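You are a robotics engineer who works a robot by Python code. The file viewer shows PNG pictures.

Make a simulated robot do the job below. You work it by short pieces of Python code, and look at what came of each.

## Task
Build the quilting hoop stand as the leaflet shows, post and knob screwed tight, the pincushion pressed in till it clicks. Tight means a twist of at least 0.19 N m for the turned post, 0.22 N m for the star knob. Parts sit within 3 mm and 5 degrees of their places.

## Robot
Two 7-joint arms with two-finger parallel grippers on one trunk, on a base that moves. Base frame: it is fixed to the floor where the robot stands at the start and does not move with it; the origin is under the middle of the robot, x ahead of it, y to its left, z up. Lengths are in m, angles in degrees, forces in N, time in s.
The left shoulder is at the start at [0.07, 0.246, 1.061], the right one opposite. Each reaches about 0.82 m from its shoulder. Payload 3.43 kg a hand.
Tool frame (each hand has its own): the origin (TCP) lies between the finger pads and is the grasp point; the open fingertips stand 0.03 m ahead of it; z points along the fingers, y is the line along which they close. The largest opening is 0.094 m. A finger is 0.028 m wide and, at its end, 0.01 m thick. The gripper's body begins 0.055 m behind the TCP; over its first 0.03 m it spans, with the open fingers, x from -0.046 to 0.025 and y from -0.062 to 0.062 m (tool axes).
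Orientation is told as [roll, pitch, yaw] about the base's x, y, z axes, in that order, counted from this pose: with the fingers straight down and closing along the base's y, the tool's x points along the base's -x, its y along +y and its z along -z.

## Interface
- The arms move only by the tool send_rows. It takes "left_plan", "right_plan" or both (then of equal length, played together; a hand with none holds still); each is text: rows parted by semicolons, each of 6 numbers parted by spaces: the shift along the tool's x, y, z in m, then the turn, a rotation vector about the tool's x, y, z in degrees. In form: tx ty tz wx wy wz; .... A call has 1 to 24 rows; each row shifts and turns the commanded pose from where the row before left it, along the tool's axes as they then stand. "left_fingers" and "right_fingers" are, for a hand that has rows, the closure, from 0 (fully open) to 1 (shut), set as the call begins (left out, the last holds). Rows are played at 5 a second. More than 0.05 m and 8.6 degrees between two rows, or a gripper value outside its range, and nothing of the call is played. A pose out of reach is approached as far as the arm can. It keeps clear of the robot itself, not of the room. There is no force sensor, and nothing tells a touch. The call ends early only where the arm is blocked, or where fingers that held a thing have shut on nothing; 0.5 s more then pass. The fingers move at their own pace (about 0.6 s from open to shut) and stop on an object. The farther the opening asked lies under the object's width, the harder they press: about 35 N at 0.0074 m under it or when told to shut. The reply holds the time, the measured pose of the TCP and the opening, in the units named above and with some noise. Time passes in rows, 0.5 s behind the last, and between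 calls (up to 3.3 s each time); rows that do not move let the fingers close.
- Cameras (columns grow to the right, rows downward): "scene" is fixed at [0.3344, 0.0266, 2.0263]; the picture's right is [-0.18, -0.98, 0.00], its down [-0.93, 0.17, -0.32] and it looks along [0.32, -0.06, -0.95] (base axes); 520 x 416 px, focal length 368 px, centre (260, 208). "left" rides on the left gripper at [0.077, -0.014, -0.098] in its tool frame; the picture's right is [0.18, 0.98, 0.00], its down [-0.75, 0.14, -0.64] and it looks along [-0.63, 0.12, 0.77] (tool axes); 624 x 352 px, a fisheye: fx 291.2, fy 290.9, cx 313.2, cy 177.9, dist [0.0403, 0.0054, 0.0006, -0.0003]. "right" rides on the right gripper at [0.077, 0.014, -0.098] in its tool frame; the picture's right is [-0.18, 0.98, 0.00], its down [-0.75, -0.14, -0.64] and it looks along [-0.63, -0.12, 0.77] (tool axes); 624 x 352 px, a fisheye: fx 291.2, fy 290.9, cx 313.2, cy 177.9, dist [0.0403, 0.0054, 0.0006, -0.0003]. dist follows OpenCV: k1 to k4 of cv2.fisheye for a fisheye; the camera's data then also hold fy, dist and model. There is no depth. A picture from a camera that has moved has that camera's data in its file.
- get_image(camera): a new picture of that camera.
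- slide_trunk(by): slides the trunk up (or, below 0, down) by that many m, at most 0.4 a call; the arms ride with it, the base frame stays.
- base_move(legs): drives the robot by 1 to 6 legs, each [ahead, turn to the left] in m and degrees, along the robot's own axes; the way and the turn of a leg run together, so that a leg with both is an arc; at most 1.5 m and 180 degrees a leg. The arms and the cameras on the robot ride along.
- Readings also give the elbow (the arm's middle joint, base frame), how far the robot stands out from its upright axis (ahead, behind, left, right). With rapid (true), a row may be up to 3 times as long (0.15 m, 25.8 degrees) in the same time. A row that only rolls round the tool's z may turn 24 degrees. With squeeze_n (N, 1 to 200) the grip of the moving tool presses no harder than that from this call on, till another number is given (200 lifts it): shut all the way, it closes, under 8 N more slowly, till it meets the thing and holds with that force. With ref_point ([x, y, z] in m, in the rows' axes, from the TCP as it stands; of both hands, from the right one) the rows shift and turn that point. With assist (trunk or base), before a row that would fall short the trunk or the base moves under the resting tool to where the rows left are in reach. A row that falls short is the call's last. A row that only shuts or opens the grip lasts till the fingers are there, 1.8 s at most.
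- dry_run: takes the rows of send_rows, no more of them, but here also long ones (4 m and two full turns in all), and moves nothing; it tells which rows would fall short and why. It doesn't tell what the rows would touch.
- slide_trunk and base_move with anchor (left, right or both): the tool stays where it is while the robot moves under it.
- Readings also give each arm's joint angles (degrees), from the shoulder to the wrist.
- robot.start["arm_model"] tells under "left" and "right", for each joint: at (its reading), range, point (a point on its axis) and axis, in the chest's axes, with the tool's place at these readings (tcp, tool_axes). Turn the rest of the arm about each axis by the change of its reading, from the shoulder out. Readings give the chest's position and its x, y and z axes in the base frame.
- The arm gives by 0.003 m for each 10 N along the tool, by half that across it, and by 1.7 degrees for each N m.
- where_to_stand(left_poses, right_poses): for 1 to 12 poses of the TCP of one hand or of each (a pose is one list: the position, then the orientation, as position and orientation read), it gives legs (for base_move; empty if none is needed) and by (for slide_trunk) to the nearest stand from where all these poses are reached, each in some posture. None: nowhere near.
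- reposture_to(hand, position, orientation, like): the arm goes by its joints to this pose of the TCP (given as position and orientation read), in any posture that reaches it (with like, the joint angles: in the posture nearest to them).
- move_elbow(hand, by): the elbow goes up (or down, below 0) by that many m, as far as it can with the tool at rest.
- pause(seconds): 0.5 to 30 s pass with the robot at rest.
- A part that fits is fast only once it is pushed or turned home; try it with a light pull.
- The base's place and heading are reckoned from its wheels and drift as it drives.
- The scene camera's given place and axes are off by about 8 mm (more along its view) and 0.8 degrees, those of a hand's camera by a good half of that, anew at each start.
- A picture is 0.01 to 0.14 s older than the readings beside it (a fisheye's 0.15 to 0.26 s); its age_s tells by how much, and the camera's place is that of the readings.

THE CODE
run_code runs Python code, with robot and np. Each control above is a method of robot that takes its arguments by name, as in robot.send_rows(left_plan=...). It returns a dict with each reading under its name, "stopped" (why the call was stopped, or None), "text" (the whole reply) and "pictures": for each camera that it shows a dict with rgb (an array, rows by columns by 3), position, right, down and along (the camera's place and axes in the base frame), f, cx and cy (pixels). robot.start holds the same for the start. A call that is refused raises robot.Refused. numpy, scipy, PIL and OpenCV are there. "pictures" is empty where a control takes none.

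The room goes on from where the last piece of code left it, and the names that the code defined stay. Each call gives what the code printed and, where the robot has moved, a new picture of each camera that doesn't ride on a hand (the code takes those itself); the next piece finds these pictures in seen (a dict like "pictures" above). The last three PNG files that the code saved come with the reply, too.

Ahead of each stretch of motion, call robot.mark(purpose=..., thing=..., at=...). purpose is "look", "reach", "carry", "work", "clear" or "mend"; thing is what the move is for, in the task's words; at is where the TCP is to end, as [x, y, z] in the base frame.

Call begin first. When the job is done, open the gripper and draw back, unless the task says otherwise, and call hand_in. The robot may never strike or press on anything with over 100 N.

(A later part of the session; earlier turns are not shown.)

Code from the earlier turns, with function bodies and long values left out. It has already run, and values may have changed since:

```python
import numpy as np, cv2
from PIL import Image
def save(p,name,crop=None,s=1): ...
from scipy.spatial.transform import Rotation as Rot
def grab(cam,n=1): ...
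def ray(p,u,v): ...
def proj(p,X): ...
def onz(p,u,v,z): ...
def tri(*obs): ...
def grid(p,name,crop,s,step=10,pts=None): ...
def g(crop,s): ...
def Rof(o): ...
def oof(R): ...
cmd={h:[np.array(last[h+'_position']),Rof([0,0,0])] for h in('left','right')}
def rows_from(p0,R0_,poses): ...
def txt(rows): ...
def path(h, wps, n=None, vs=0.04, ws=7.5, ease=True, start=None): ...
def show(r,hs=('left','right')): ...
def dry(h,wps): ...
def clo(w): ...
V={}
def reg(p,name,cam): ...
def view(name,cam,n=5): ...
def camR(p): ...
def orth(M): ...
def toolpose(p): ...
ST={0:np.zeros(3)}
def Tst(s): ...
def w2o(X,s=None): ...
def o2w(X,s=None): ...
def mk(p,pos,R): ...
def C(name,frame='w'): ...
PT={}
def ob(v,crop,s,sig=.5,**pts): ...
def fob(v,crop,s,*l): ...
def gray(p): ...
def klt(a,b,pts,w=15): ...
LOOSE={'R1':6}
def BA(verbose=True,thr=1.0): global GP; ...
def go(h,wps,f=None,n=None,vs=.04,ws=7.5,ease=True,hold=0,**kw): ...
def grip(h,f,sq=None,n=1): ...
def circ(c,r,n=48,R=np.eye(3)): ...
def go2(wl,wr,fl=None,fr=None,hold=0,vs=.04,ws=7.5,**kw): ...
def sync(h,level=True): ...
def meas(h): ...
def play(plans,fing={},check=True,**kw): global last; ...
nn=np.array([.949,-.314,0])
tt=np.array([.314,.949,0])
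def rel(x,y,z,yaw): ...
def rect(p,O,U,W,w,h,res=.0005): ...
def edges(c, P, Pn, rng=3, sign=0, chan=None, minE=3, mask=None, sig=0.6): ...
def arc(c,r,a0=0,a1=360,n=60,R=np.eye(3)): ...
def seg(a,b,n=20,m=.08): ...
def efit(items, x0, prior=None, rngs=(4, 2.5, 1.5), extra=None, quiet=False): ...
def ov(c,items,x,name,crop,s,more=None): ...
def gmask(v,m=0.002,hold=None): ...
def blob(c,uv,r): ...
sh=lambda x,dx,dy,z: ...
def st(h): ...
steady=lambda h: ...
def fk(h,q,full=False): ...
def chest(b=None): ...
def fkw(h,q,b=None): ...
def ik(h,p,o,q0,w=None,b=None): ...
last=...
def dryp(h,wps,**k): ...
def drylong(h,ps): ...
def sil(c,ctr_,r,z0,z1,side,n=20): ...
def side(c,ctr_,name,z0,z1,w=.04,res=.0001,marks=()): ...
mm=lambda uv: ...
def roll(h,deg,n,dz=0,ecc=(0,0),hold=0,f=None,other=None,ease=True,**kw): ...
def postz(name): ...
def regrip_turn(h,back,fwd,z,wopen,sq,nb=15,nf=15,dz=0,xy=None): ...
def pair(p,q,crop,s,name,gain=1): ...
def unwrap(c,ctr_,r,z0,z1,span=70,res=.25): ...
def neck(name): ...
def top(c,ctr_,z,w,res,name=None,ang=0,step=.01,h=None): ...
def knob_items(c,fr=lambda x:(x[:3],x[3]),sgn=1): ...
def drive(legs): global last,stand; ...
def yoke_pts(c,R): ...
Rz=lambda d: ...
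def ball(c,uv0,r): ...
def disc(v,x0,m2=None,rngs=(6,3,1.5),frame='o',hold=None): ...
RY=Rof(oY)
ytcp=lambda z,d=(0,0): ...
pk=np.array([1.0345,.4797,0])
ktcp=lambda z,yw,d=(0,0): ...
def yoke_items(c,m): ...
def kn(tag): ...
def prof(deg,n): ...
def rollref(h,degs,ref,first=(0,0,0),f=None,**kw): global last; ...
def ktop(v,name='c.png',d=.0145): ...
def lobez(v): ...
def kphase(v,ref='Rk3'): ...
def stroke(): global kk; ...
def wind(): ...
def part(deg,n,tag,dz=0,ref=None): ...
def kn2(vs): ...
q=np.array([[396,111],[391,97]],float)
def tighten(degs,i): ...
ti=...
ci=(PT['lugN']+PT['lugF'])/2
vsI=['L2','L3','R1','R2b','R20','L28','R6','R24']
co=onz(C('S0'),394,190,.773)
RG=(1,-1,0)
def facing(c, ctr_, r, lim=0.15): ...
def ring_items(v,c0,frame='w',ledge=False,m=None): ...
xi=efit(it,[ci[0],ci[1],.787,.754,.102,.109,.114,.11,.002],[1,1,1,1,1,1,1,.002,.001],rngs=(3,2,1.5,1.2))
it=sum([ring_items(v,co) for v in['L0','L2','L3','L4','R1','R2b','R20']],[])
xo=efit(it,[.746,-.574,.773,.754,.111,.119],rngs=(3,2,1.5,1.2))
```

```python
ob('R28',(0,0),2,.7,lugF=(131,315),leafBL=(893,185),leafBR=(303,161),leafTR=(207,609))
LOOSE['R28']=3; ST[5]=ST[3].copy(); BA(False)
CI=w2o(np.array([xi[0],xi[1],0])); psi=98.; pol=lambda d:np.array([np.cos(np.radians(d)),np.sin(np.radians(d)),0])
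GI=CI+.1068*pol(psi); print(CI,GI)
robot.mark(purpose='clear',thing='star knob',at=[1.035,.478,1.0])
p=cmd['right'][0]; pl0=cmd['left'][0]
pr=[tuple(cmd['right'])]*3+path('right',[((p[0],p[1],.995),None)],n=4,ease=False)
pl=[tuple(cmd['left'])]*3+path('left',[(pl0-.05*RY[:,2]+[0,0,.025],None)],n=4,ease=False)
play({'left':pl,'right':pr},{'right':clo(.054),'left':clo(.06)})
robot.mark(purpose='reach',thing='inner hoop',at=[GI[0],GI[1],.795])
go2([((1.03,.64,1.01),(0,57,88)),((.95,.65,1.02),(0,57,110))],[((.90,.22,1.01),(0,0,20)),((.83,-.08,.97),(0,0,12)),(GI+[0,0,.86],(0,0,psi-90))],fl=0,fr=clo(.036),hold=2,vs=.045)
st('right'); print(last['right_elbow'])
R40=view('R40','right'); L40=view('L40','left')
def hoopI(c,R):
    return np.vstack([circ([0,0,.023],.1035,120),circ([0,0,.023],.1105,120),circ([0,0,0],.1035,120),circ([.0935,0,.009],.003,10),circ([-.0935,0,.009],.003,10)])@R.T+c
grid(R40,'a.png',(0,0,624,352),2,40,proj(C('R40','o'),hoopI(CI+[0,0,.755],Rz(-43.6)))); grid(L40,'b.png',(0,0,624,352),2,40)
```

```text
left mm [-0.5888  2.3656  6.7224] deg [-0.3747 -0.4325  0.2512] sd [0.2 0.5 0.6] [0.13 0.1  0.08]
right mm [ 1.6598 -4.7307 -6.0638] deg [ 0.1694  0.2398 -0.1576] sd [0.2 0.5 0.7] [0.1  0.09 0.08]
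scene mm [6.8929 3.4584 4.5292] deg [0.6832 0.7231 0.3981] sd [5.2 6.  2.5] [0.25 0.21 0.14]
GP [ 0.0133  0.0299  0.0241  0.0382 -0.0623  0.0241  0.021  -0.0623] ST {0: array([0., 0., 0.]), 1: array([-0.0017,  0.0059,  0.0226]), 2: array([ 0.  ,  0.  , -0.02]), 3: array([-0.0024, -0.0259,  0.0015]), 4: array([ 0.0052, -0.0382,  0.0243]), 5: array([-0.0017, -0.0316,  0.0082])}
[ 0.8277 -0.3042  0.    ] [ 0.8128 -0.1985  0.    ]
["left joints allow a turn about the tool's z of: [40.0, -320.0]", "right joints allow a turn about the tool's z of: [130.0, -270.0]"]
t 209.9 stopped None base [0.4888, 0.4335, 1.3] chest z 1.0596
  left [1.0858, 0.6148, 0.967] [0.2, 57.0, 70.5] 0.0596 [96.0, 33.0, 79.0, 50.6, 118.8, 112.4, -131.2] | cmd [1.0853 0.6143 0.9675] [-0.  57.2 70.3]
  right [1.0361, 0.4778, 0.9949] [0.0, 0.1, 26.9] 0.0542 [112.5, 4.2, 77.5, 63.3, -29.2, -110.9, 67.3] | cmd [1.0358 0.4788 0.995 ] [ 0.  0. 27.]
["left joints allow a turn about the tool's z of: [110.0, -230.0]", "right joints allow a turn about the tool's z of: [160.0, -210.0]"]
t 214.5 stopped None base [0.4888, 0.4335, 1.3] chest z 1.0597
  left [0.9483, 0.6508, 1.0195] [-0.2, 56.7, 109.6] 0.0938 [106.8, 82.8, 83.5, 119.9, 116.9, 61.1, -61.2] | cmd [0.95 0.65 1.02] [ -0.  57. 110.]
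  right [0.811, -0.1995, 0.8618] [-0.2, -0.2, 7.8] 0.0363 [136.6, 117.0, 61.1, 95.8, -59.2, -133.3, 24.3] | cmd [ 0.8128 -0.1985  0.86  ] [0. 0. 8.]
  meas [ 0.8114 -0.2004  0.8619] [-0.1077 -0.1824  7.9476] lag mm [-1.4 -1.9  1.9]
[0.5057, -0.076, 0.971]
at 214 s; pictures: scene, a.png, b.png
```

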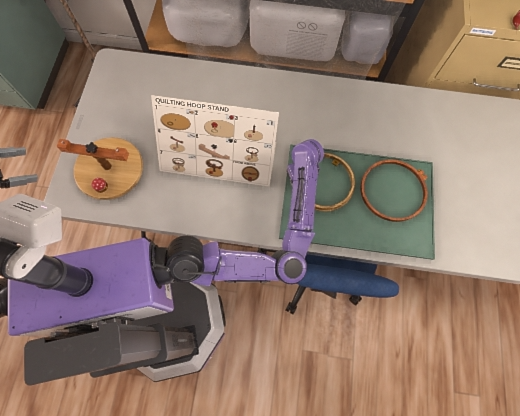

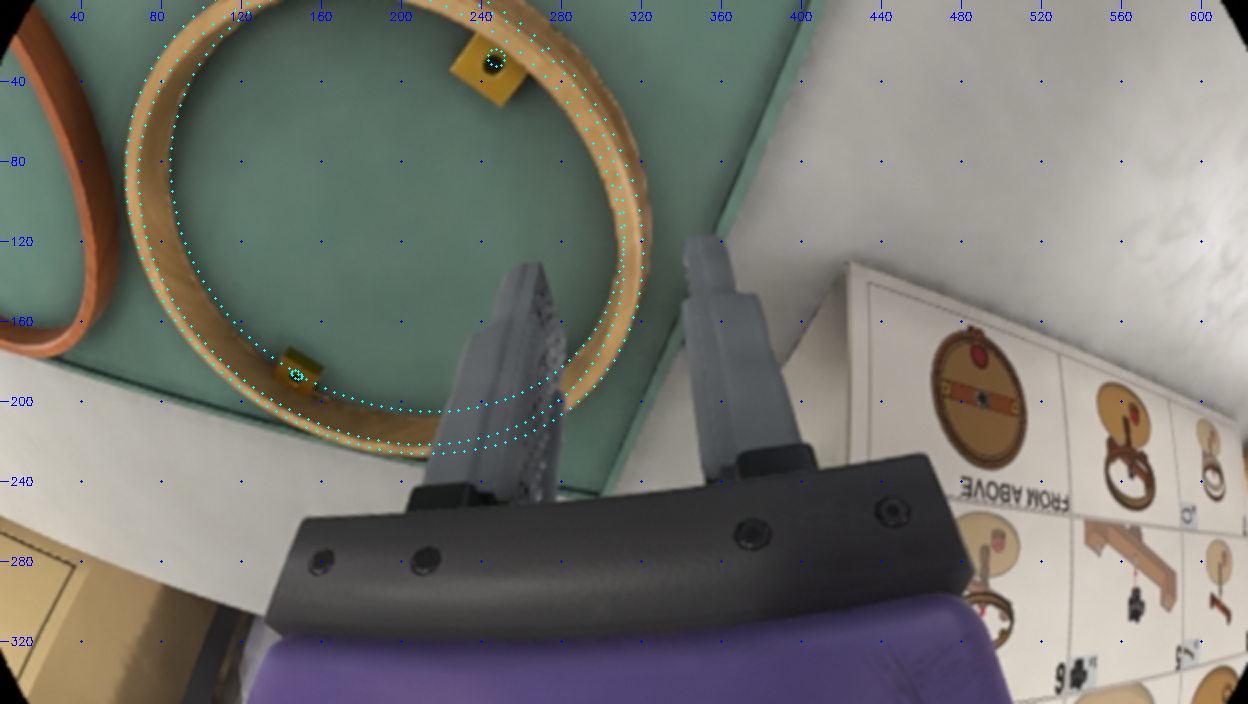

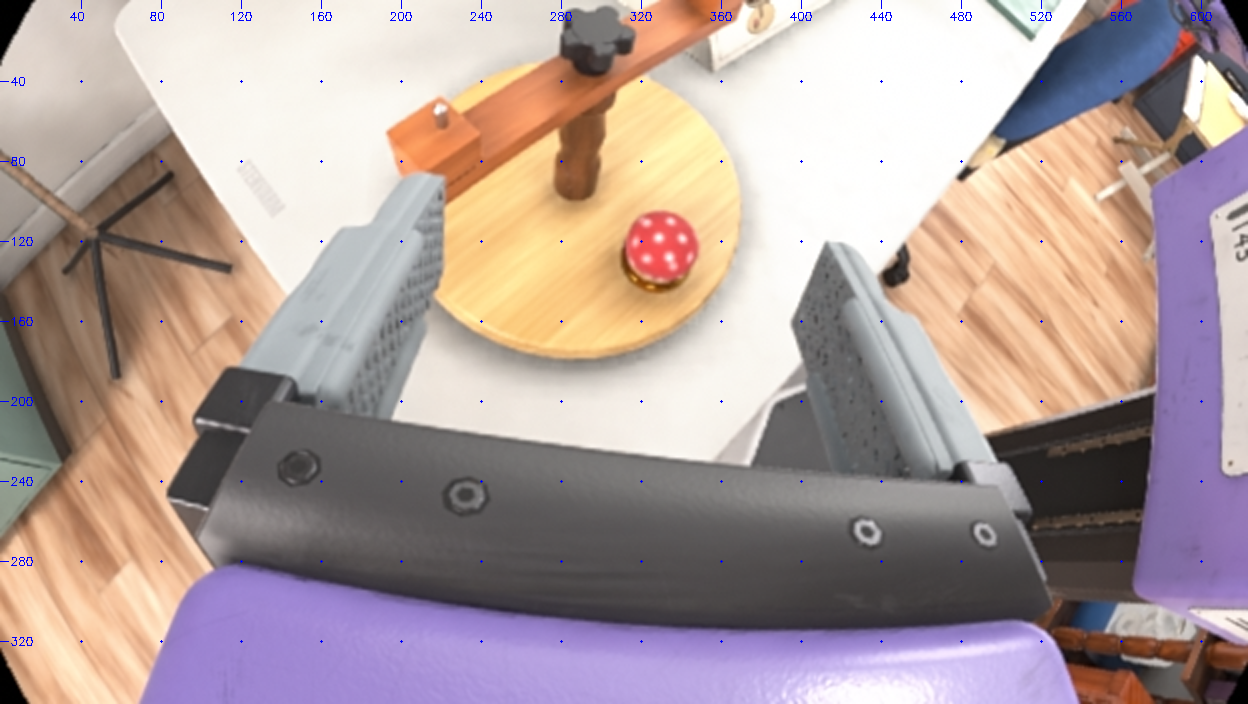

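```python
it=ring_items('R40',CI,'o',ledge=True)[:4]
x40=efit(it,[CI[0],CI[1],.778,.756,.1032,.1113,.1155],[1,1,1,1,1e-4,1,1],rngs=(3,2,1.2))
GI=np.array([x40[0],x40[1],0])+.1068*pol(psi)+[.001,.0015,0]; print(GI)
go('right',[(GI+[0,0,.7935],(0,0,psi-90))],f=clo(.028),vs=.022); st('right')
grip('right',1,50); st('right')
R41=view('R41','right')
robot.mark(purpose='carry',thing='inner hoop',at=list(pk+.1068*pol(212)+[0,0,.957]))
ps=path('right',[(GI+[0,0,.85],None)],n=4); play({'right':ps+ps[-1:]}); st('right')
R42=view('R42','right')
grid(R41,'a.png',(0,0,624,352),2,40); grid(R42,'b.png',(0,0,624,352),2,40)
```

```text
fit [ 0.83   -0.3059  0.7775  0.7559  0.1032  0.1114  0.1157] rms [(37, 0.13), (43, 0.33), (34, 0.28), (46, 0.2)]
[ 0.8161 -0.1987  0.    ]
["right joints allow a turn about the tool's z of: [160.0, -190.0]"]
t 216.1 stopped None base [0.4888, 0.4335, 1.3] chest z 1.0611
  right [0.8146, -0.1992, 0.7939] [-0.2, -0.1, 7.8] 0.0293 [144.0, 121.9, 49.4, 93.8, -72.1, -123.5, 16.1] | cmd [ 0.8161 -0.1987  0.7935] [0. 0. 8.]
  meas [ 0.8152 -0.1995  0.7943] [ 0.0294 -0.1122  7.9618] lag mm [-1.  -0.9  0.8]
["right joints allow a turn about the tool's z of: [160.0, -190.0]"]
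t 216.6 stopped None base [0.4888, 0.4335, 1.3] chest z 1.0611
  right [0.8146, -0.1994, 0.7942] [0.0, 0.0, 7.8] 0.0079 [144.0, 121.8, 49.4, 93.7, -71.9, -123.6, 16.1] | cmd [ 0.8161 -0.1987  0.7935] [0. 0. 8.]
  meas [ 0.8152 -0.1996  0.7946] [ 0.1116 -0.1112  7.9167] lag mm [-1.  -1.   1.1]
["right joints allow a turn about the tool's z of: [160.0, -210.0]"]
t 217.9 stopped None base [0.4888, 0.4335, 1.3] chest z 1.0605
  right [0.8149, -0.1977, 0.8504] [0.1, -0.1, 7.9] 0.0078 [139.9, 117.9, 57.6, 95.5, -61.3, -132.7, 23.7] | cmd [ 0.8161 -0.1987  0.85  ] [0. 0. 8.]
  meas [ 0.8156 -0.1971  0.8497] [ 0.0407 -0.1222  7.9373] lag mm [-0.6  1.5 -0.3]
at 218 s; pictures: scene, a.png, b.png
```

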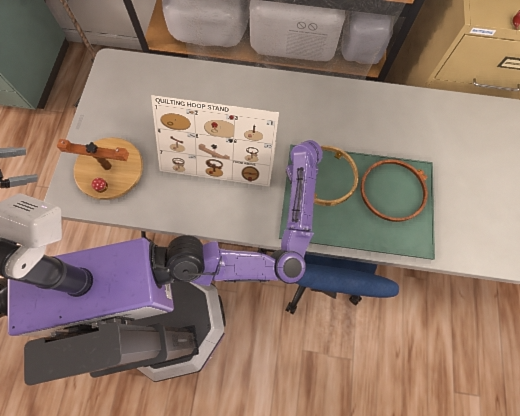

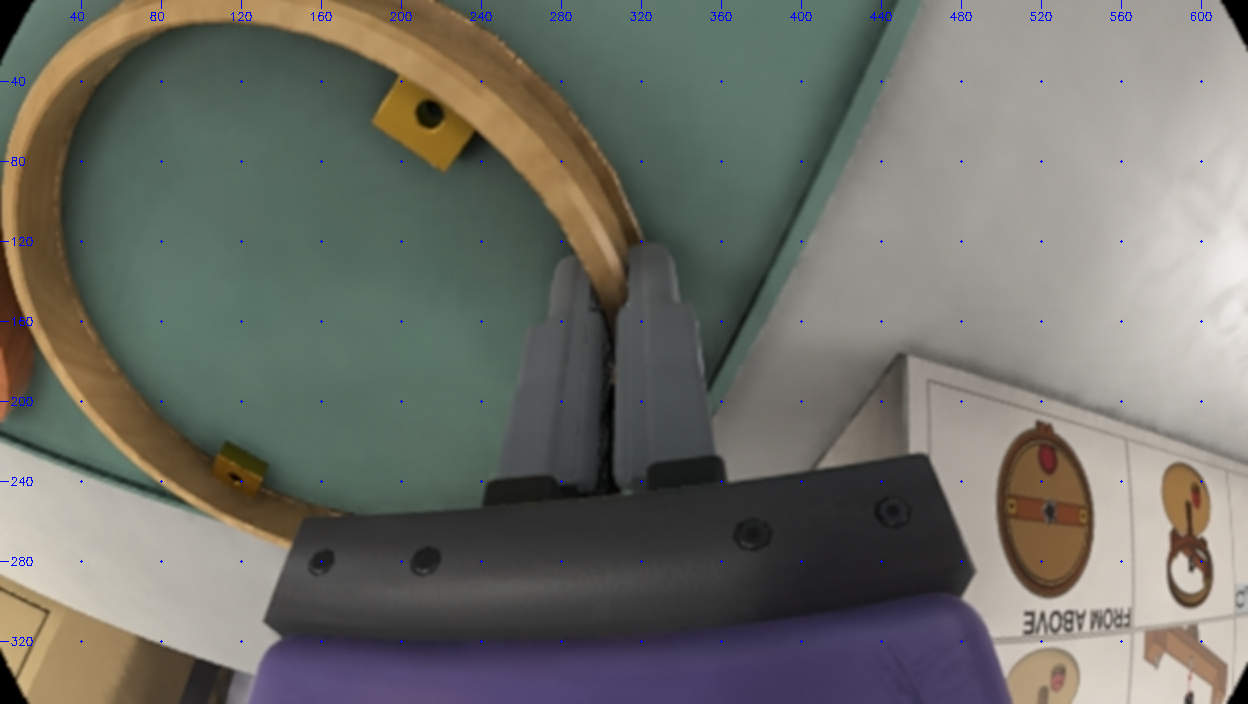

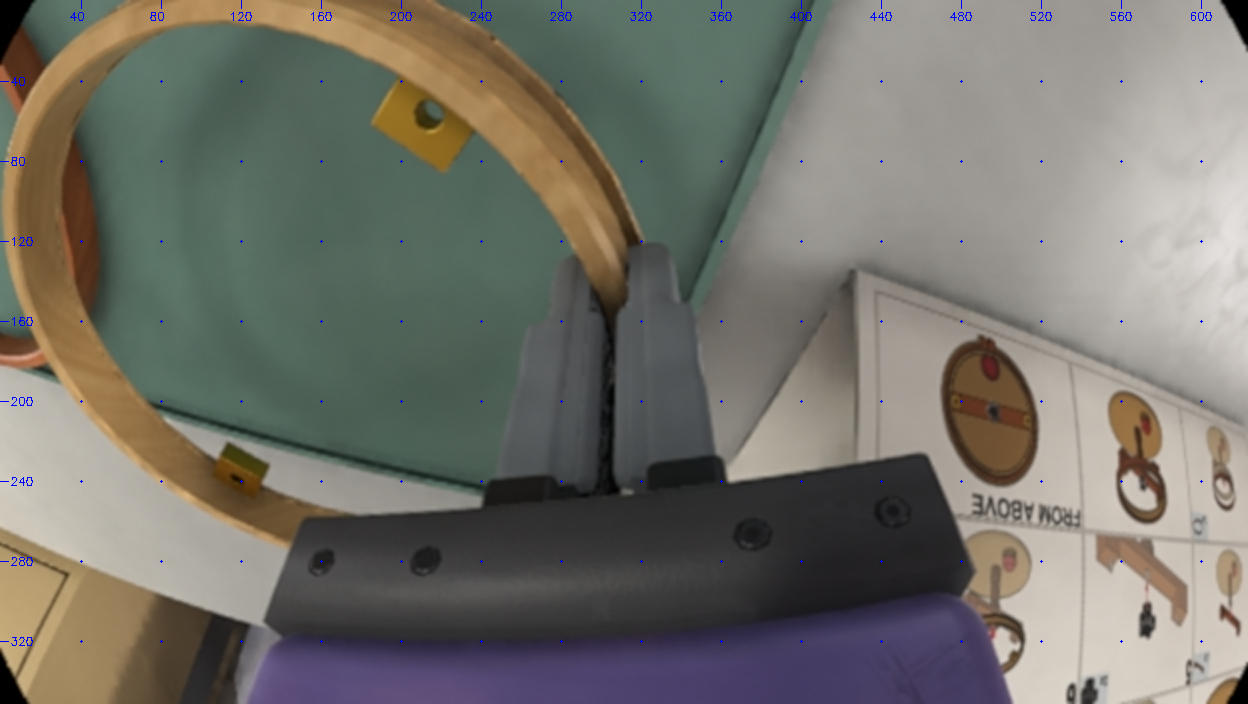

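```python
def ring_pose(v,x0,h,rin,rout,rbot,frame='t',m2=None,rngs=(4,2,1.2),chan=None,top_near=False):
    c=C(v,frame); m0=gmask(v); m=m0 if m2 is None else (lambda uv:m0(uv)&m2(uv)); sg=1 if frame=='t' else -1
    m1=lambda uv:m(uv)&(np.hypot(uv[:,0]-313,uv[:,1]-178)>0)&(np.hypot(uv[:,0]-313,uv[:,1]-178)<338)
    a0,hh=facing(c,x0,(rin+rout)/2); o=dict(mask=m1,chan=chan,minE=6); g_=10
    Rr=lambda x:Rot.from_rotvec([x[3],x[4],0]).as_matrix()
    A=lambda dz,r,a,b:(c,lambda x:arc(x[:3]+Rr(x)@[0,0,sg*dz],r,a,b,90,Rr(x)),o)
    it=[A(0,rin,a0-hh+g_,a0+hh-g_),A(h,rin,a0+hh+g_+8,a0+360-hh-g_-8),A(h,rbot,a0-hh+g_,a0+hh-g_),A(0,rout,a0+hh+g_+10,a0+360-hh-g_-10)]
    return efit(it,x0,rngs=rngs),it
def holec(c,uv,r):
    u,v=int(round(uv[0])),int(round(uv[1])); im=c['rgb'][v-r:v+r+1,u-r:u+r+1].astype(float); s=im[...,0]-im[...,2]
    vv,uu=np.mgrid[v-r:v+r+1,u-r:u+r+1]; k=np.hypot(uu-uv[0],vv-uv[1])<=r; lo,hi=s[k].min(),np.percentile(s[k],85)
    w=np.clip(((lo+hi)/2+(hi-lo)*.3-s)/((hi-lo)*.3),0,1)*k; return np.array([(w*uu).sum()/w.sum(),(w*vv).sum()/w.sum()])
for v in('R41','R42'):
    xh,it=ring_pose(v,[0,-.1068,.0165,0,0],.0218,.1032,.1113,.1156,chan=RG); print(np.degrees(xh[3:]))
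ov(it[0][0],it,xh,'a.png',(0,0,340,290),3)
ct=C('R42','t'); Rh=Rot.from_rotvec([xh[3],xh[4],0]).as_matrix()
def onplane(c,uv,P,n): o,d=ray(c,*uv); return o+d*((P-o)@n)/(d@n)
uvN=holec(ct,(214.5,56.5),11); uvF=holec(ct,(118,239),5); print(uvN,uvF)
for dz in(.012,.014):
    hN,hF=[onplane(ct,uv,xh[:3]+Rh@[0,0,dz],Rh[:,2]) for uv in(uvN,uvF)]; print(dz,hN,hF,(hN+hF)/2,np.linalg.norm(hN-hF))
def hoop_path(keys,r,n):
    K=np.array(keys,float); d=np.maximum(np.linalg.norm(np.diff(K[:,:3],axis=0),axis=1)/.04,np.abs(np.diff(K[:,3]))/7.5); s=np.r_[0,np.cumsum(d)]
    from scipy.interpolate import PchipInterpolator
    w=np.ones(n); w[0]=.5;w[1]=.85;w[-1]=.35;w[-2]=.7; Q=PchipInterpolator(s,K)(np.cumsum(w)/w.sum()*s[-1])
    return [(q[:3]+r*pol(q[3]+90),Rof((0,0,q[3]))) for q in Q],Q
c0=cmd['right'][0]-.1068*pol(98)
keys=[[*c0,8],[.825,-.26,.97,38],[.83,-.08,1.02,85],[.92,.22,1.02,112],[pk[0],pk[1]-.002,1.01,122]]
ps,Q=hoop_path(keys,.1068,24); print(np.c_[Q[:,:3]@nn+.116,Q[:,:3]@tt,Q[:,2]-.04][::2]); print(max(np.linalg.norm(r[:3]) for r in rows_from(*cmd['right'],ps)),max(np.linalg.norm(r[3:]) for r in rows_from(*cmd['right'],ps)))
drylong('right',ps)
```

```text
fit [-0.0012 -0.1073  0.0179 -0.0008  0.0011] rms [(57, 0.22), (44, 0.18), (47, 0.33), (34, 0.26)]
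[-0.0446  0.0639]
fit [-0.0015 -0.1074  0.0179 -0.0015  0.0019] rms [(57, 0.15), (32, 0.42), (48, 0.31), (33, 0.26)]
[-0.0867  0.1086]
[214.8798  55.9918] [117.5652 240.1692]
0.012 [ 0.0577 -0.0334  0.0297] [-0.0601 -0.1801  0.0301] [-0.0012 -0.1067  0.0299] 0.1881848441403119
0.014 [ 0.0573 -0.0341  0.0317] [-0.0623 -0.1831  0.0321] [-0.0025 -0.1086  0.0319] 0.19109844695013306
[[ 0.998  -0.0254  0.8315]
 [ 0.9876 -0.0062  0.9018]
 [ 0.9755  0.0279  0.9413]
 [ 0.9579  0.0853  0.9653]
 [ 0.9369  0.1562  0.9787]
 [ 0.9197  0.231   0.98  ]
 [ 0.9146  0.3199  0.98  ]
 [ 0.9169  0.4154  0.98  ]
 [ 0.9203  0.508   0.98  ]
 [ 0.9255  0.5973  0.9783]
 [ 0.9347  0.6867  0.9747]
 [ 0.9453  0.7626  0.9708]]
0.04393934005900716 9.357579493577976
every row is in reach
at 218 s; pictures: scene, a.png
```

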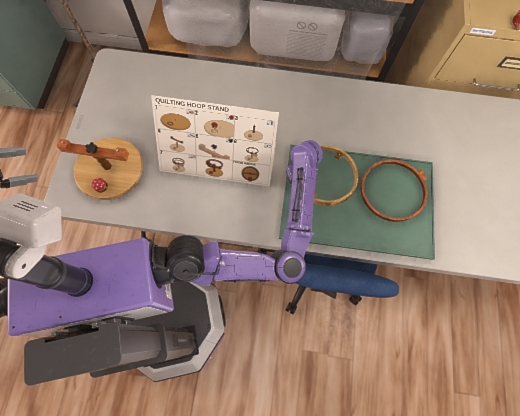

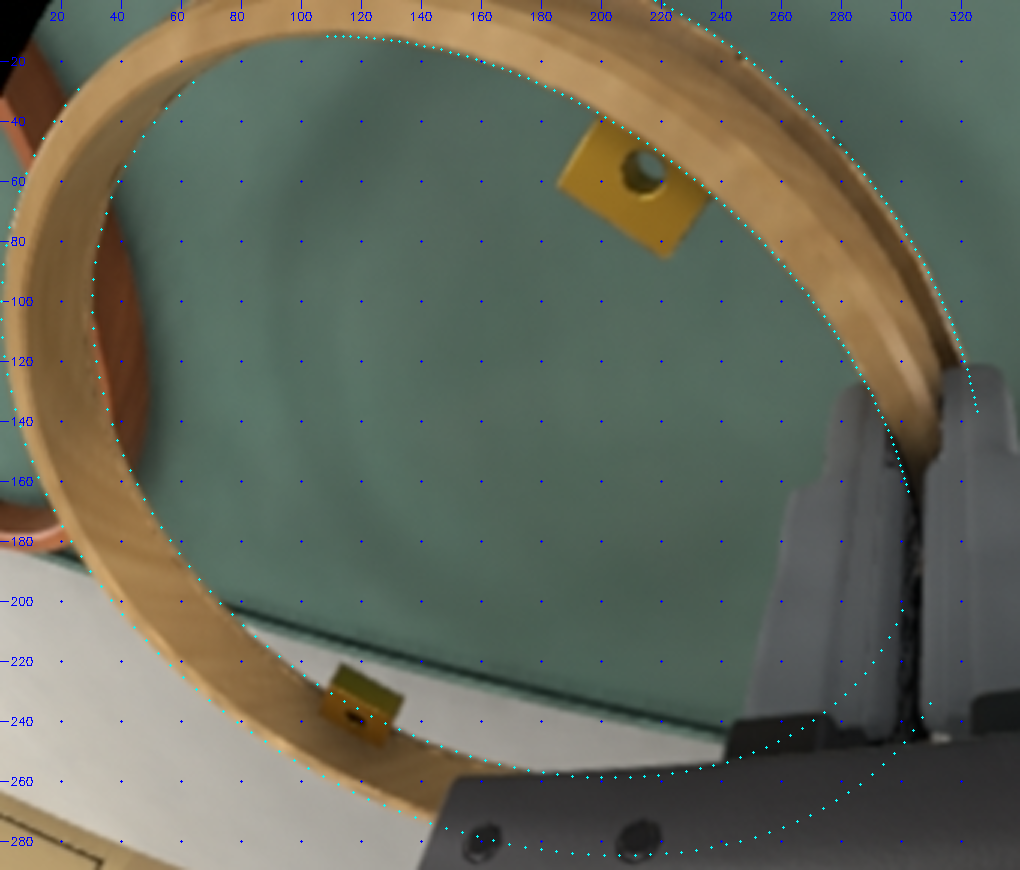

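```python
from scipy.interpolate import PchipInterpolator
def hoop_path(keys,r,n,wv=6.3,off=90):
    K=np.array(keys,float); d=np.maximum(np.linalg.norm(np.diff(K[:,:3],axis=0),axis=1)/.04,np.abs(np.diff(K[:,3]))/wv); s=np.r_[0,np.cumsum(d)]
    f=PchipInterpolator(s,K); ss=np.linspace(0,s[-1],400); F=f(ss); T=F[:,:3]+r*np.array([pol(a+off) for a in F[:,3]])
    cost=np.r_[0,np.cumsum(np.maximum(np.linalg.norm(np.diff(T,axis=0),axis=1)/.048,np.abs(np.diff(F[:,3]))/8.4))]
    if n is None: n=int(np.ceil(cost[-1]+1.6))
    w=np.ones(n); w[0]=.5;w[1]=.85;w[-1]=.35;w[-2]=.7; Q=f(np.interp(np.cumsum(w)/w.sum()*cost[-1],cost,ss))
    return [(q[:3]+r*pol(q[3]+off),Rof((0,0,q[3]))) for q in Q],Q
keys[-1]=[pk[0],pk[1]-.002,1.005,121.5]
ps,Q=hoop_path(keys,.1068,None); print(len(ps))
play({'right':ps+ps[-1:]*2}); st('right'); print(last['right_elbow'])
R43=view('R43','right'); L43=view('L43','left'); t,R=toolpose(R43)
grid(R43,'a.png',(0,0,420,290),3,20,proj(C('R43','o'),yoke_pts(pk+[0,-.002,.8955],Rz(70.3)))); grid(L43,'b.png',(100,0,520,200),3,20)
```

```text
23
["right joints allow a turn about the tool's z of: [250.0, -200.0]"]
["right joints allow a turn about the tool's z of: [250.0, -200.0]"]
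t 223.3 stopped None base [0.4888, 0.4335, 1.3] chest z 1.061
  right [0.9435, 0.4218, 1.004] [0.4, 0.2, 121.5] 0.0079 [92.7, 21.5, 108.5, 96.4, -30.3, -141.0, 10.9] | cmd [0.9434 0.4219 1.005 ] [  0.    0.  121.5]
  meas [0.9422 0.4202 1.0032] [  0.3993   0.1581 121.5371] lag mm [-1.2 -1.7 -1.8]
[0.8463, 0.1194, 1.0834]
at 223 s; pictures: scene, a.png, b.png
```

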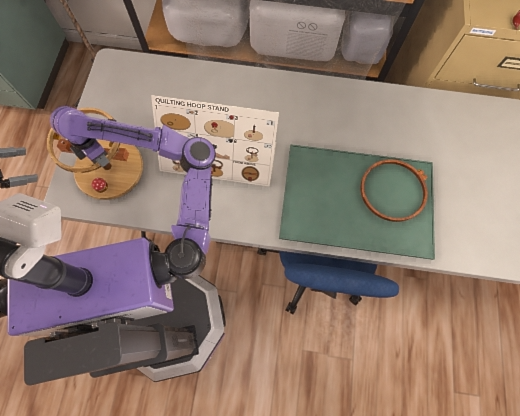

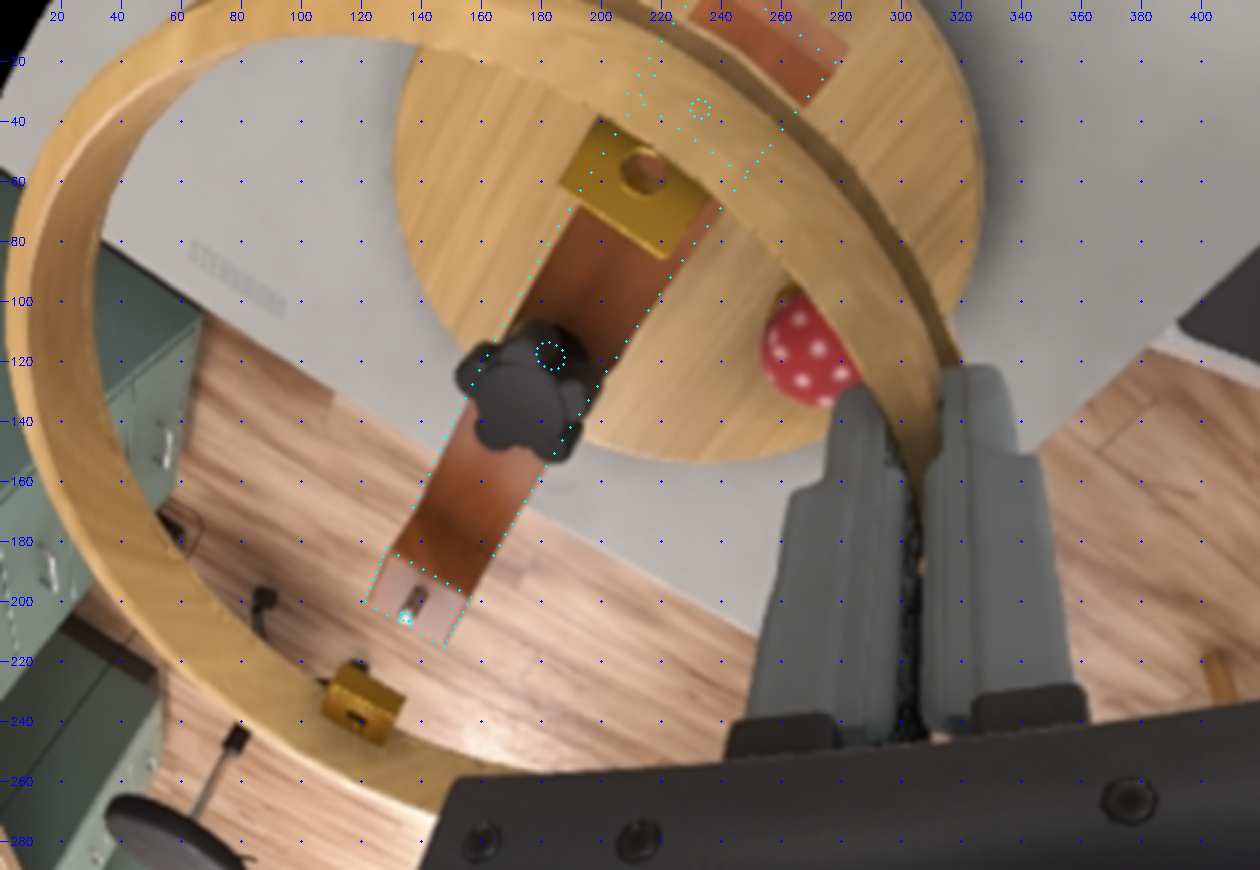

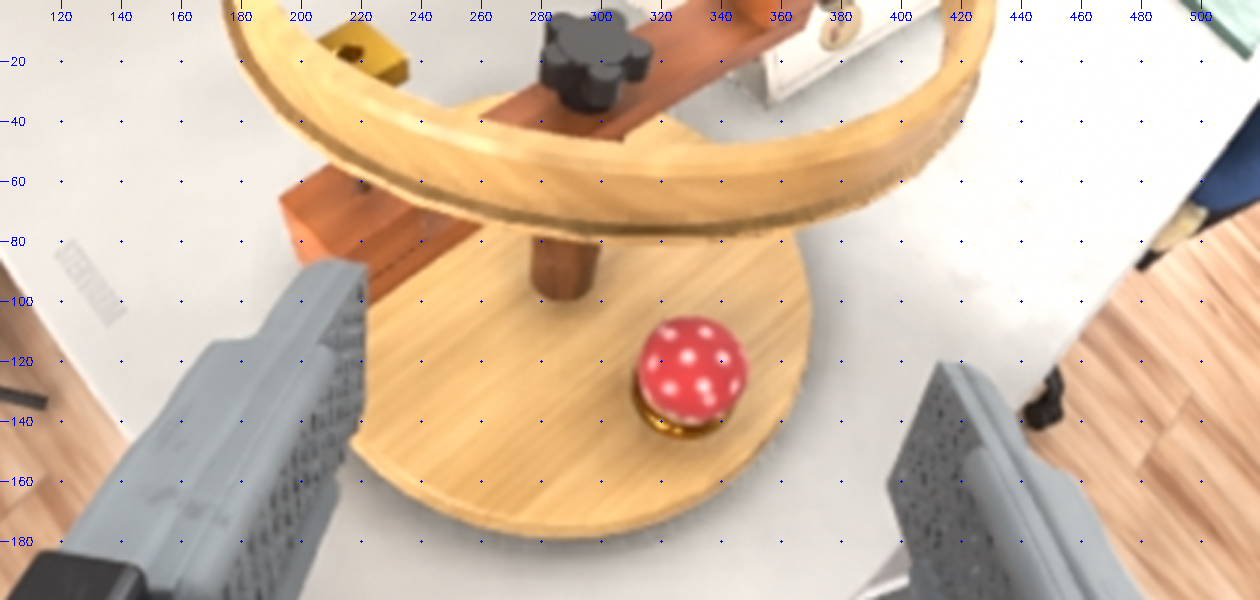

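```python
def hoop_check(rv,lv,zb=.8955):
    b=C(rv,'o'); t,R=toolpose(V[rv]); ct=C(rv,'t')
    uN=holec(ct,(214.5,56.5),11); uF=holec(ct,(118,239),5); print('holes px',uN-uvN,uF-uvF)
    N_=t+R@hN; F_=t+R@hF; Ry=Rz(70.3); print('holes in yoke frame',Ry.T@(N_-pk),Ry.T@(F_-pk))
    ims=[top(b,pk,z,.13,.0002,ang=70.3,h=.024,step=.005) for z in(zb,zb+.0205,zb+.0245,zb+.032)]
    Image.fromarray(np.vstack(ims)).save('a.png')
    pL=pk+.094*pol(70.3)
    u=side(C('L40','o'),pL,'s1.png',.905,.99,w=.025); c=C('L40','o'); c['rgb']=V[lv]['rgb']; side(c,pL,'s2.png',.905,.99,w=.025)
    Image.fromarray(np.hstack([np.array(Image.open(f)) for f in('s1.png','s2.png')])).save('b.png'); import os; os.remove('s1.png'); os.remove('s2.png')
    q=np.array([[329,118],[334,128]],float); print('u',Ry.T@u,'left cam drift',(klt(V['L40'],V[lv],q)-q).ravel())
    dv=disc(rv,[pk[0],pk[1],.768],lambda uv:(uv[:,1]>45)&((uv[:,0]<150)|(uv[:,0]>205))&~((uv[:,0]>310)&(uv[:,1]>105)),rngs=(4,2,1.2)); print('disc',Ry.T@(dv-pk))
hN,hF=[onplane(ct,uv,xh[:3]+Rh@[0,0,.012],Rh[:,2]) for uv in(uvN,uvF)]
hoop_check('R43','L43')
```

```text
holes px [ 0.8889 -0.3114] [0.1057 0.1241]
holes in yoke frame [-0.0975  0.001   0.9734] [0.0907 0.001  0.9716]
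u [-0.8906  0.4547  0.    ] left cam drift [ 5.9759 -8.1125 -0.2003 -0.0933]
fit [1.0334 0.4778 0.7683] rms [(75, 0.21)]
disc [-0.0021  0.0004  0.7683]
at 223 s; pictures: a.png, b.png
```

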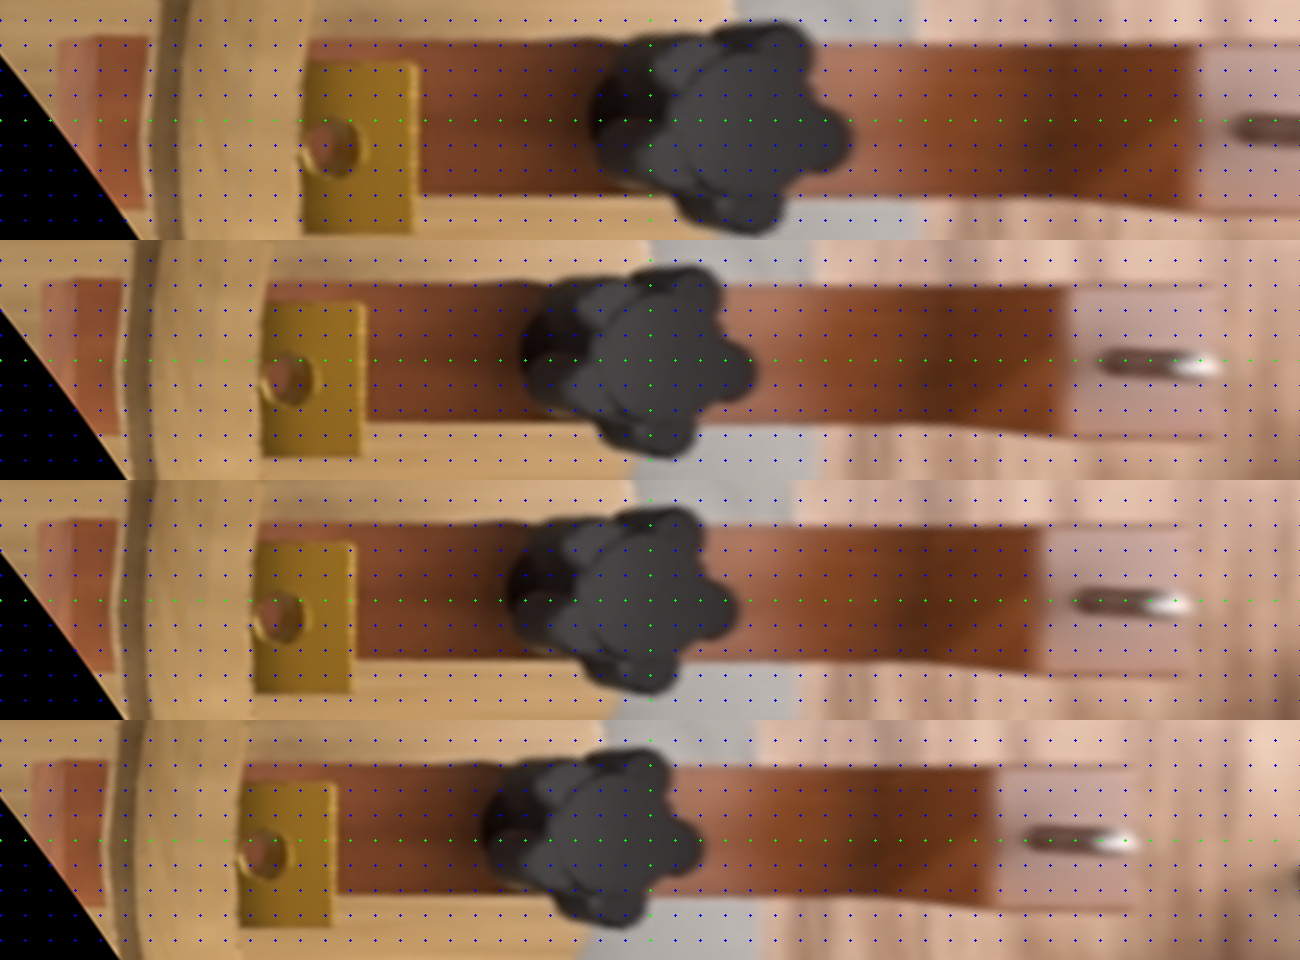

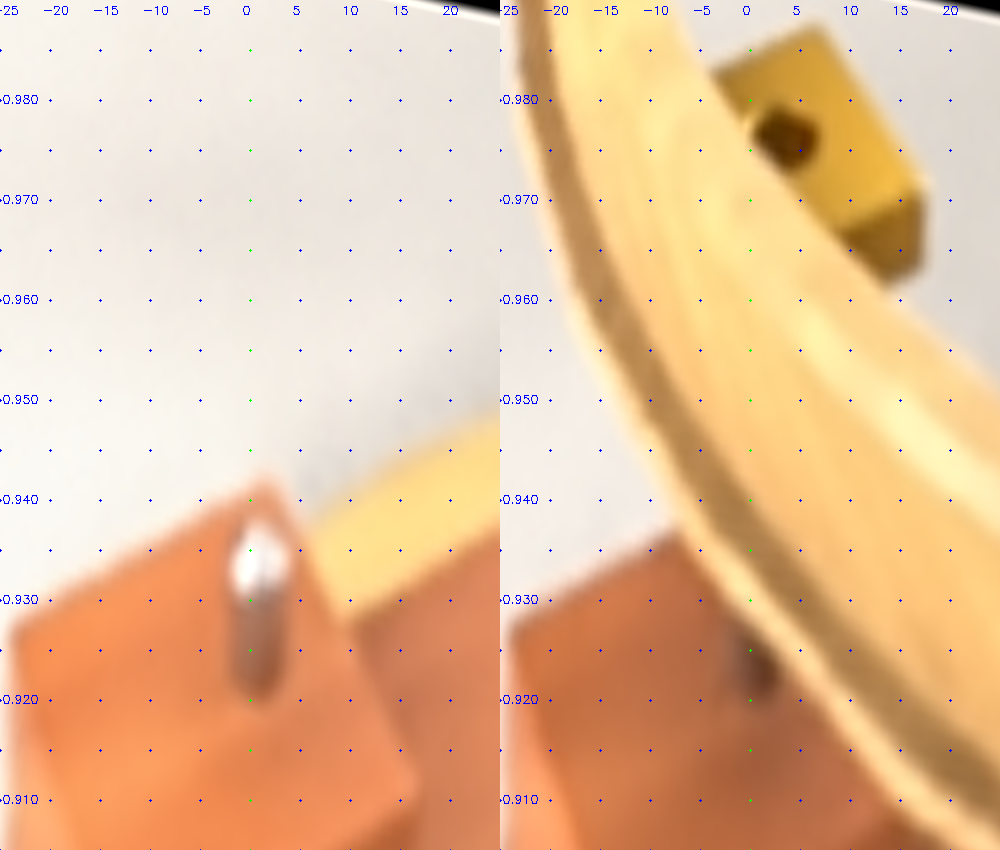

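```python
Ry=Rz(70.3); hc=(hN+hF)/2
def nudge(h,ref,d,rv=(0,0,0),n=None,hold=2,**k):
    p,R=cmd[h]; c=p+R@ref+np.array(d); Q=Rot.from_rotvec(rv,degrees=True).as_matrix()@R
    r=go(h,[(c-Q@ref,Q)],n=n,hold=hold,**k); st(h); return r
nudge('right',hc,Ry@[.0018,-.0008,-.028],(-.35,-.08,-.37),n=4)
R44=view('R44','right'); L44=view('L44','left'); hoop_check('R44','L44')
grid(R44,'c.png',(170,10,270,100),8,20)
```

```text
["right joints allow a turn about the tool's z of: [250.0, -200.0]"]
t 224.6 stopped None base [0.4888, 0.4335, 1.3] chest z 1.061
  right [0.9435, 0.422, 0.9766] [0.3, 0.5, 120.9] 0.0079 [88.8, 21.7, 108.1, 98.2, -35.8, -138.6, 9.9] | cmd [0.9444 0.4241 0.9772] [  0.11   0.34 121.13]
  meas [0.9437 0.4221 0.9752] [  0.2487   0.5221 120.9172] lag mm [-0.6 -2.  -2. ]
holes px [ 0.8292 -0.0218] [-0.01    0.1297]
holes in yoke frame [-0.096   0.0001  0.9459] [ 0.0922 -0.0019  0.9438]
u [-0.8906  0.4547  0.    ] left cam drift [ 33.7056 -36.782    8.7226 -28.4462]
fit [1.0341 0.4777 0.768 ] rms [(79, 0.29)]
disc [-0.0021 -0.0003  0.768 ]
at 225 s; pictures: scene, a.png, b.png, c.png
```

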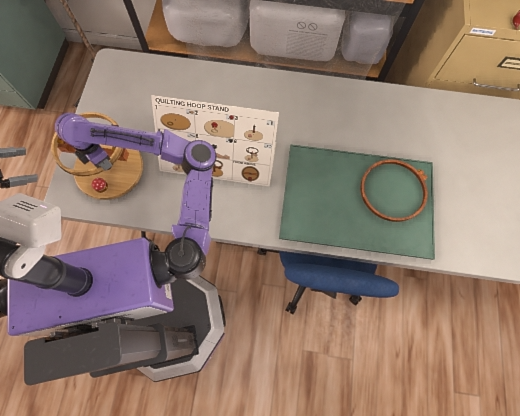

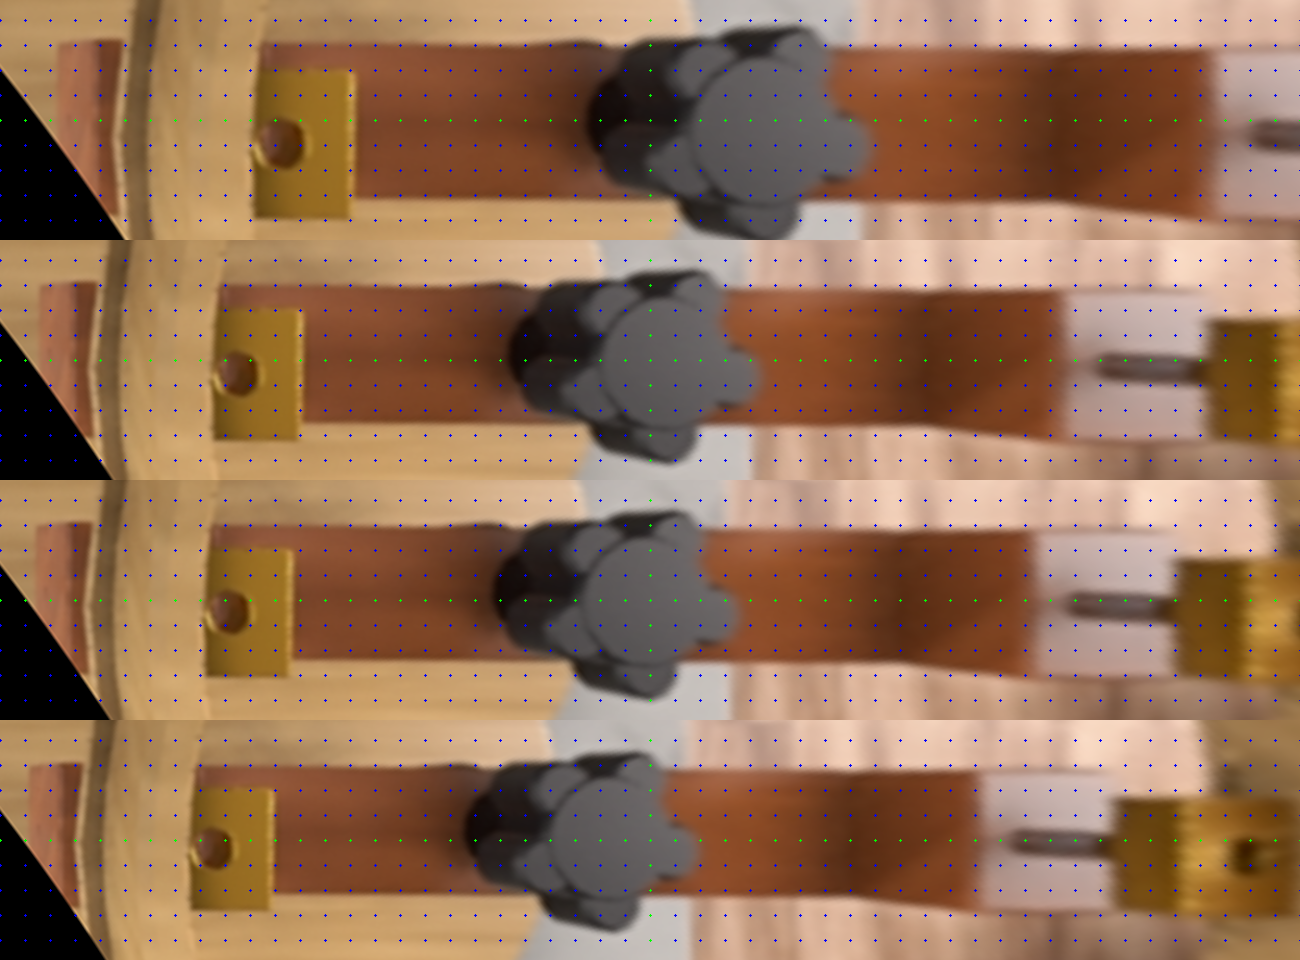

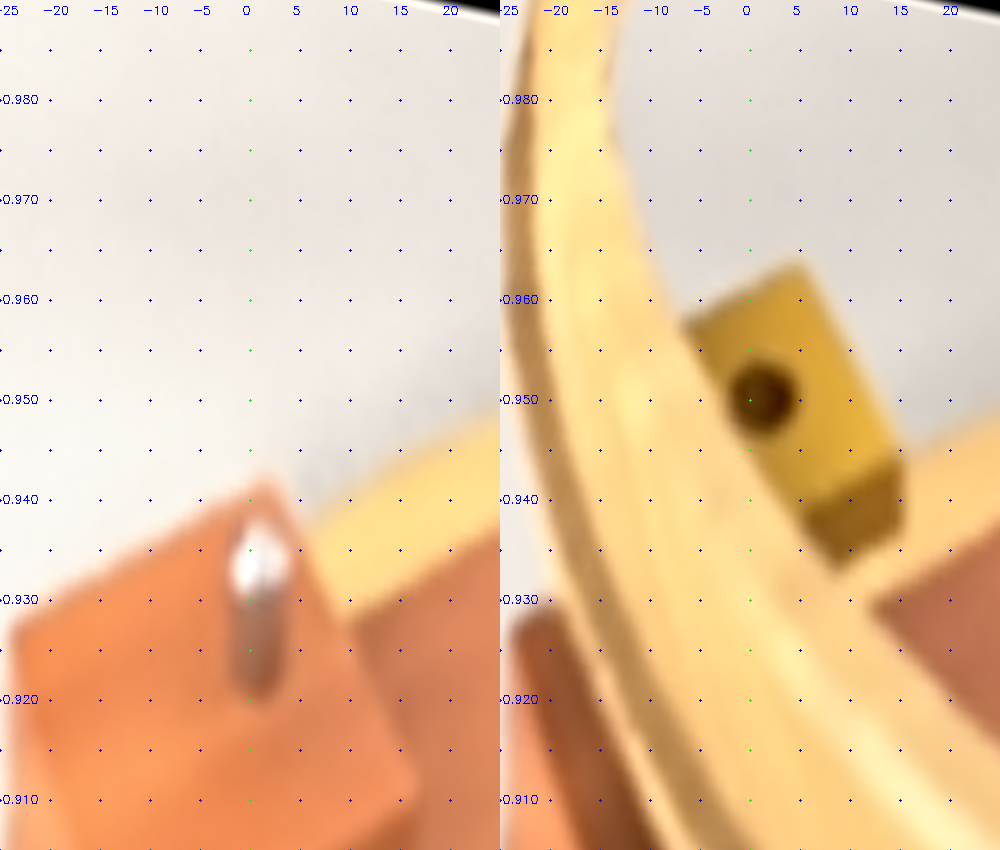

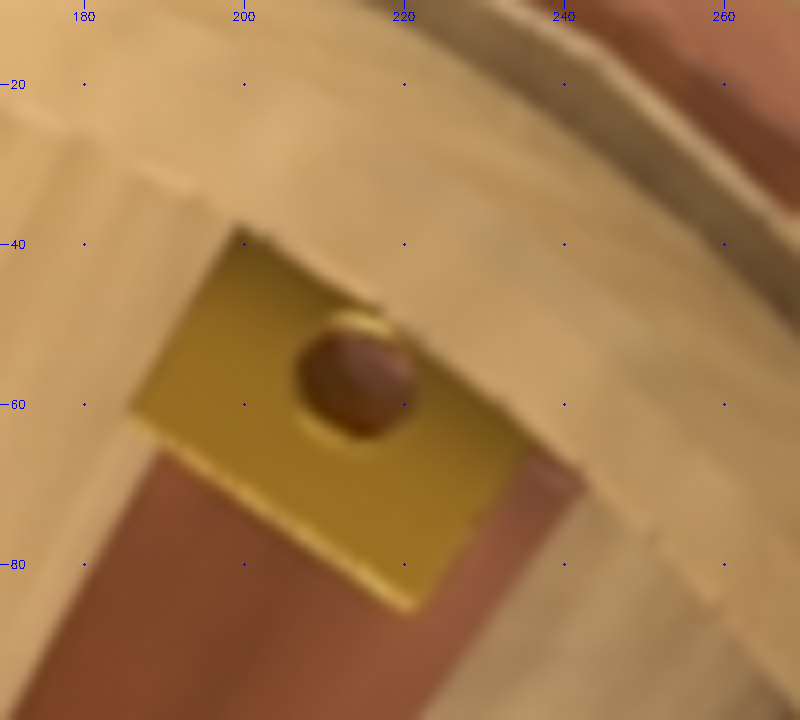

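```python
nudge('right',hc,Ry@[0,.0002,-.0185],Ry@[0,-.4,.12],n=6)
R45=view('R45','right'); L45=view('L45','left')
xh2,it=ring_pose('R45',xh,.0218,.1032,.1113,.1156,rngs=(2,1.2)); print(np.degrees(xh2[3:]))
grid(R45,'a.png',(0,0,420,290),3,20); c=C('L40','o'); c['rgb']=L45['rgb']; side(c,pk+.094*pol(70.3),'b.png',.895,.96,w=.035)
```

```text
["right joints allow a turn about the tool's z of: [250.0, -200.0]"]
t 226.3 stopped None base [0.4888, 0.4335, 1.3] chest z 1.061
  right [0.9429, 0.4232, 0.957] [-0.2, 0.4, 120.9] 0.0079 [85.7, 22.2, 108.4, 99.6, -40.0, -136.9, 8.6] | cmd [0.9443 0.4238 0.9581] [ -0.2    0.09 121.25]
  meas [0.9429 0.4223 0.9565] [ -0.2756   0.4993 120.9673] lag mm [-1.3 -1.4 -1.6]
fit [-0.0016 -0.1084  0.0193  0.0053 -0.0006] rms [(71, 0.37), (47, 0.41), (36, 0.58), (40, 0.25)]
[ 0.3057 -0.0332]
at 226 s; pictures: scene, a.png, b.png
```

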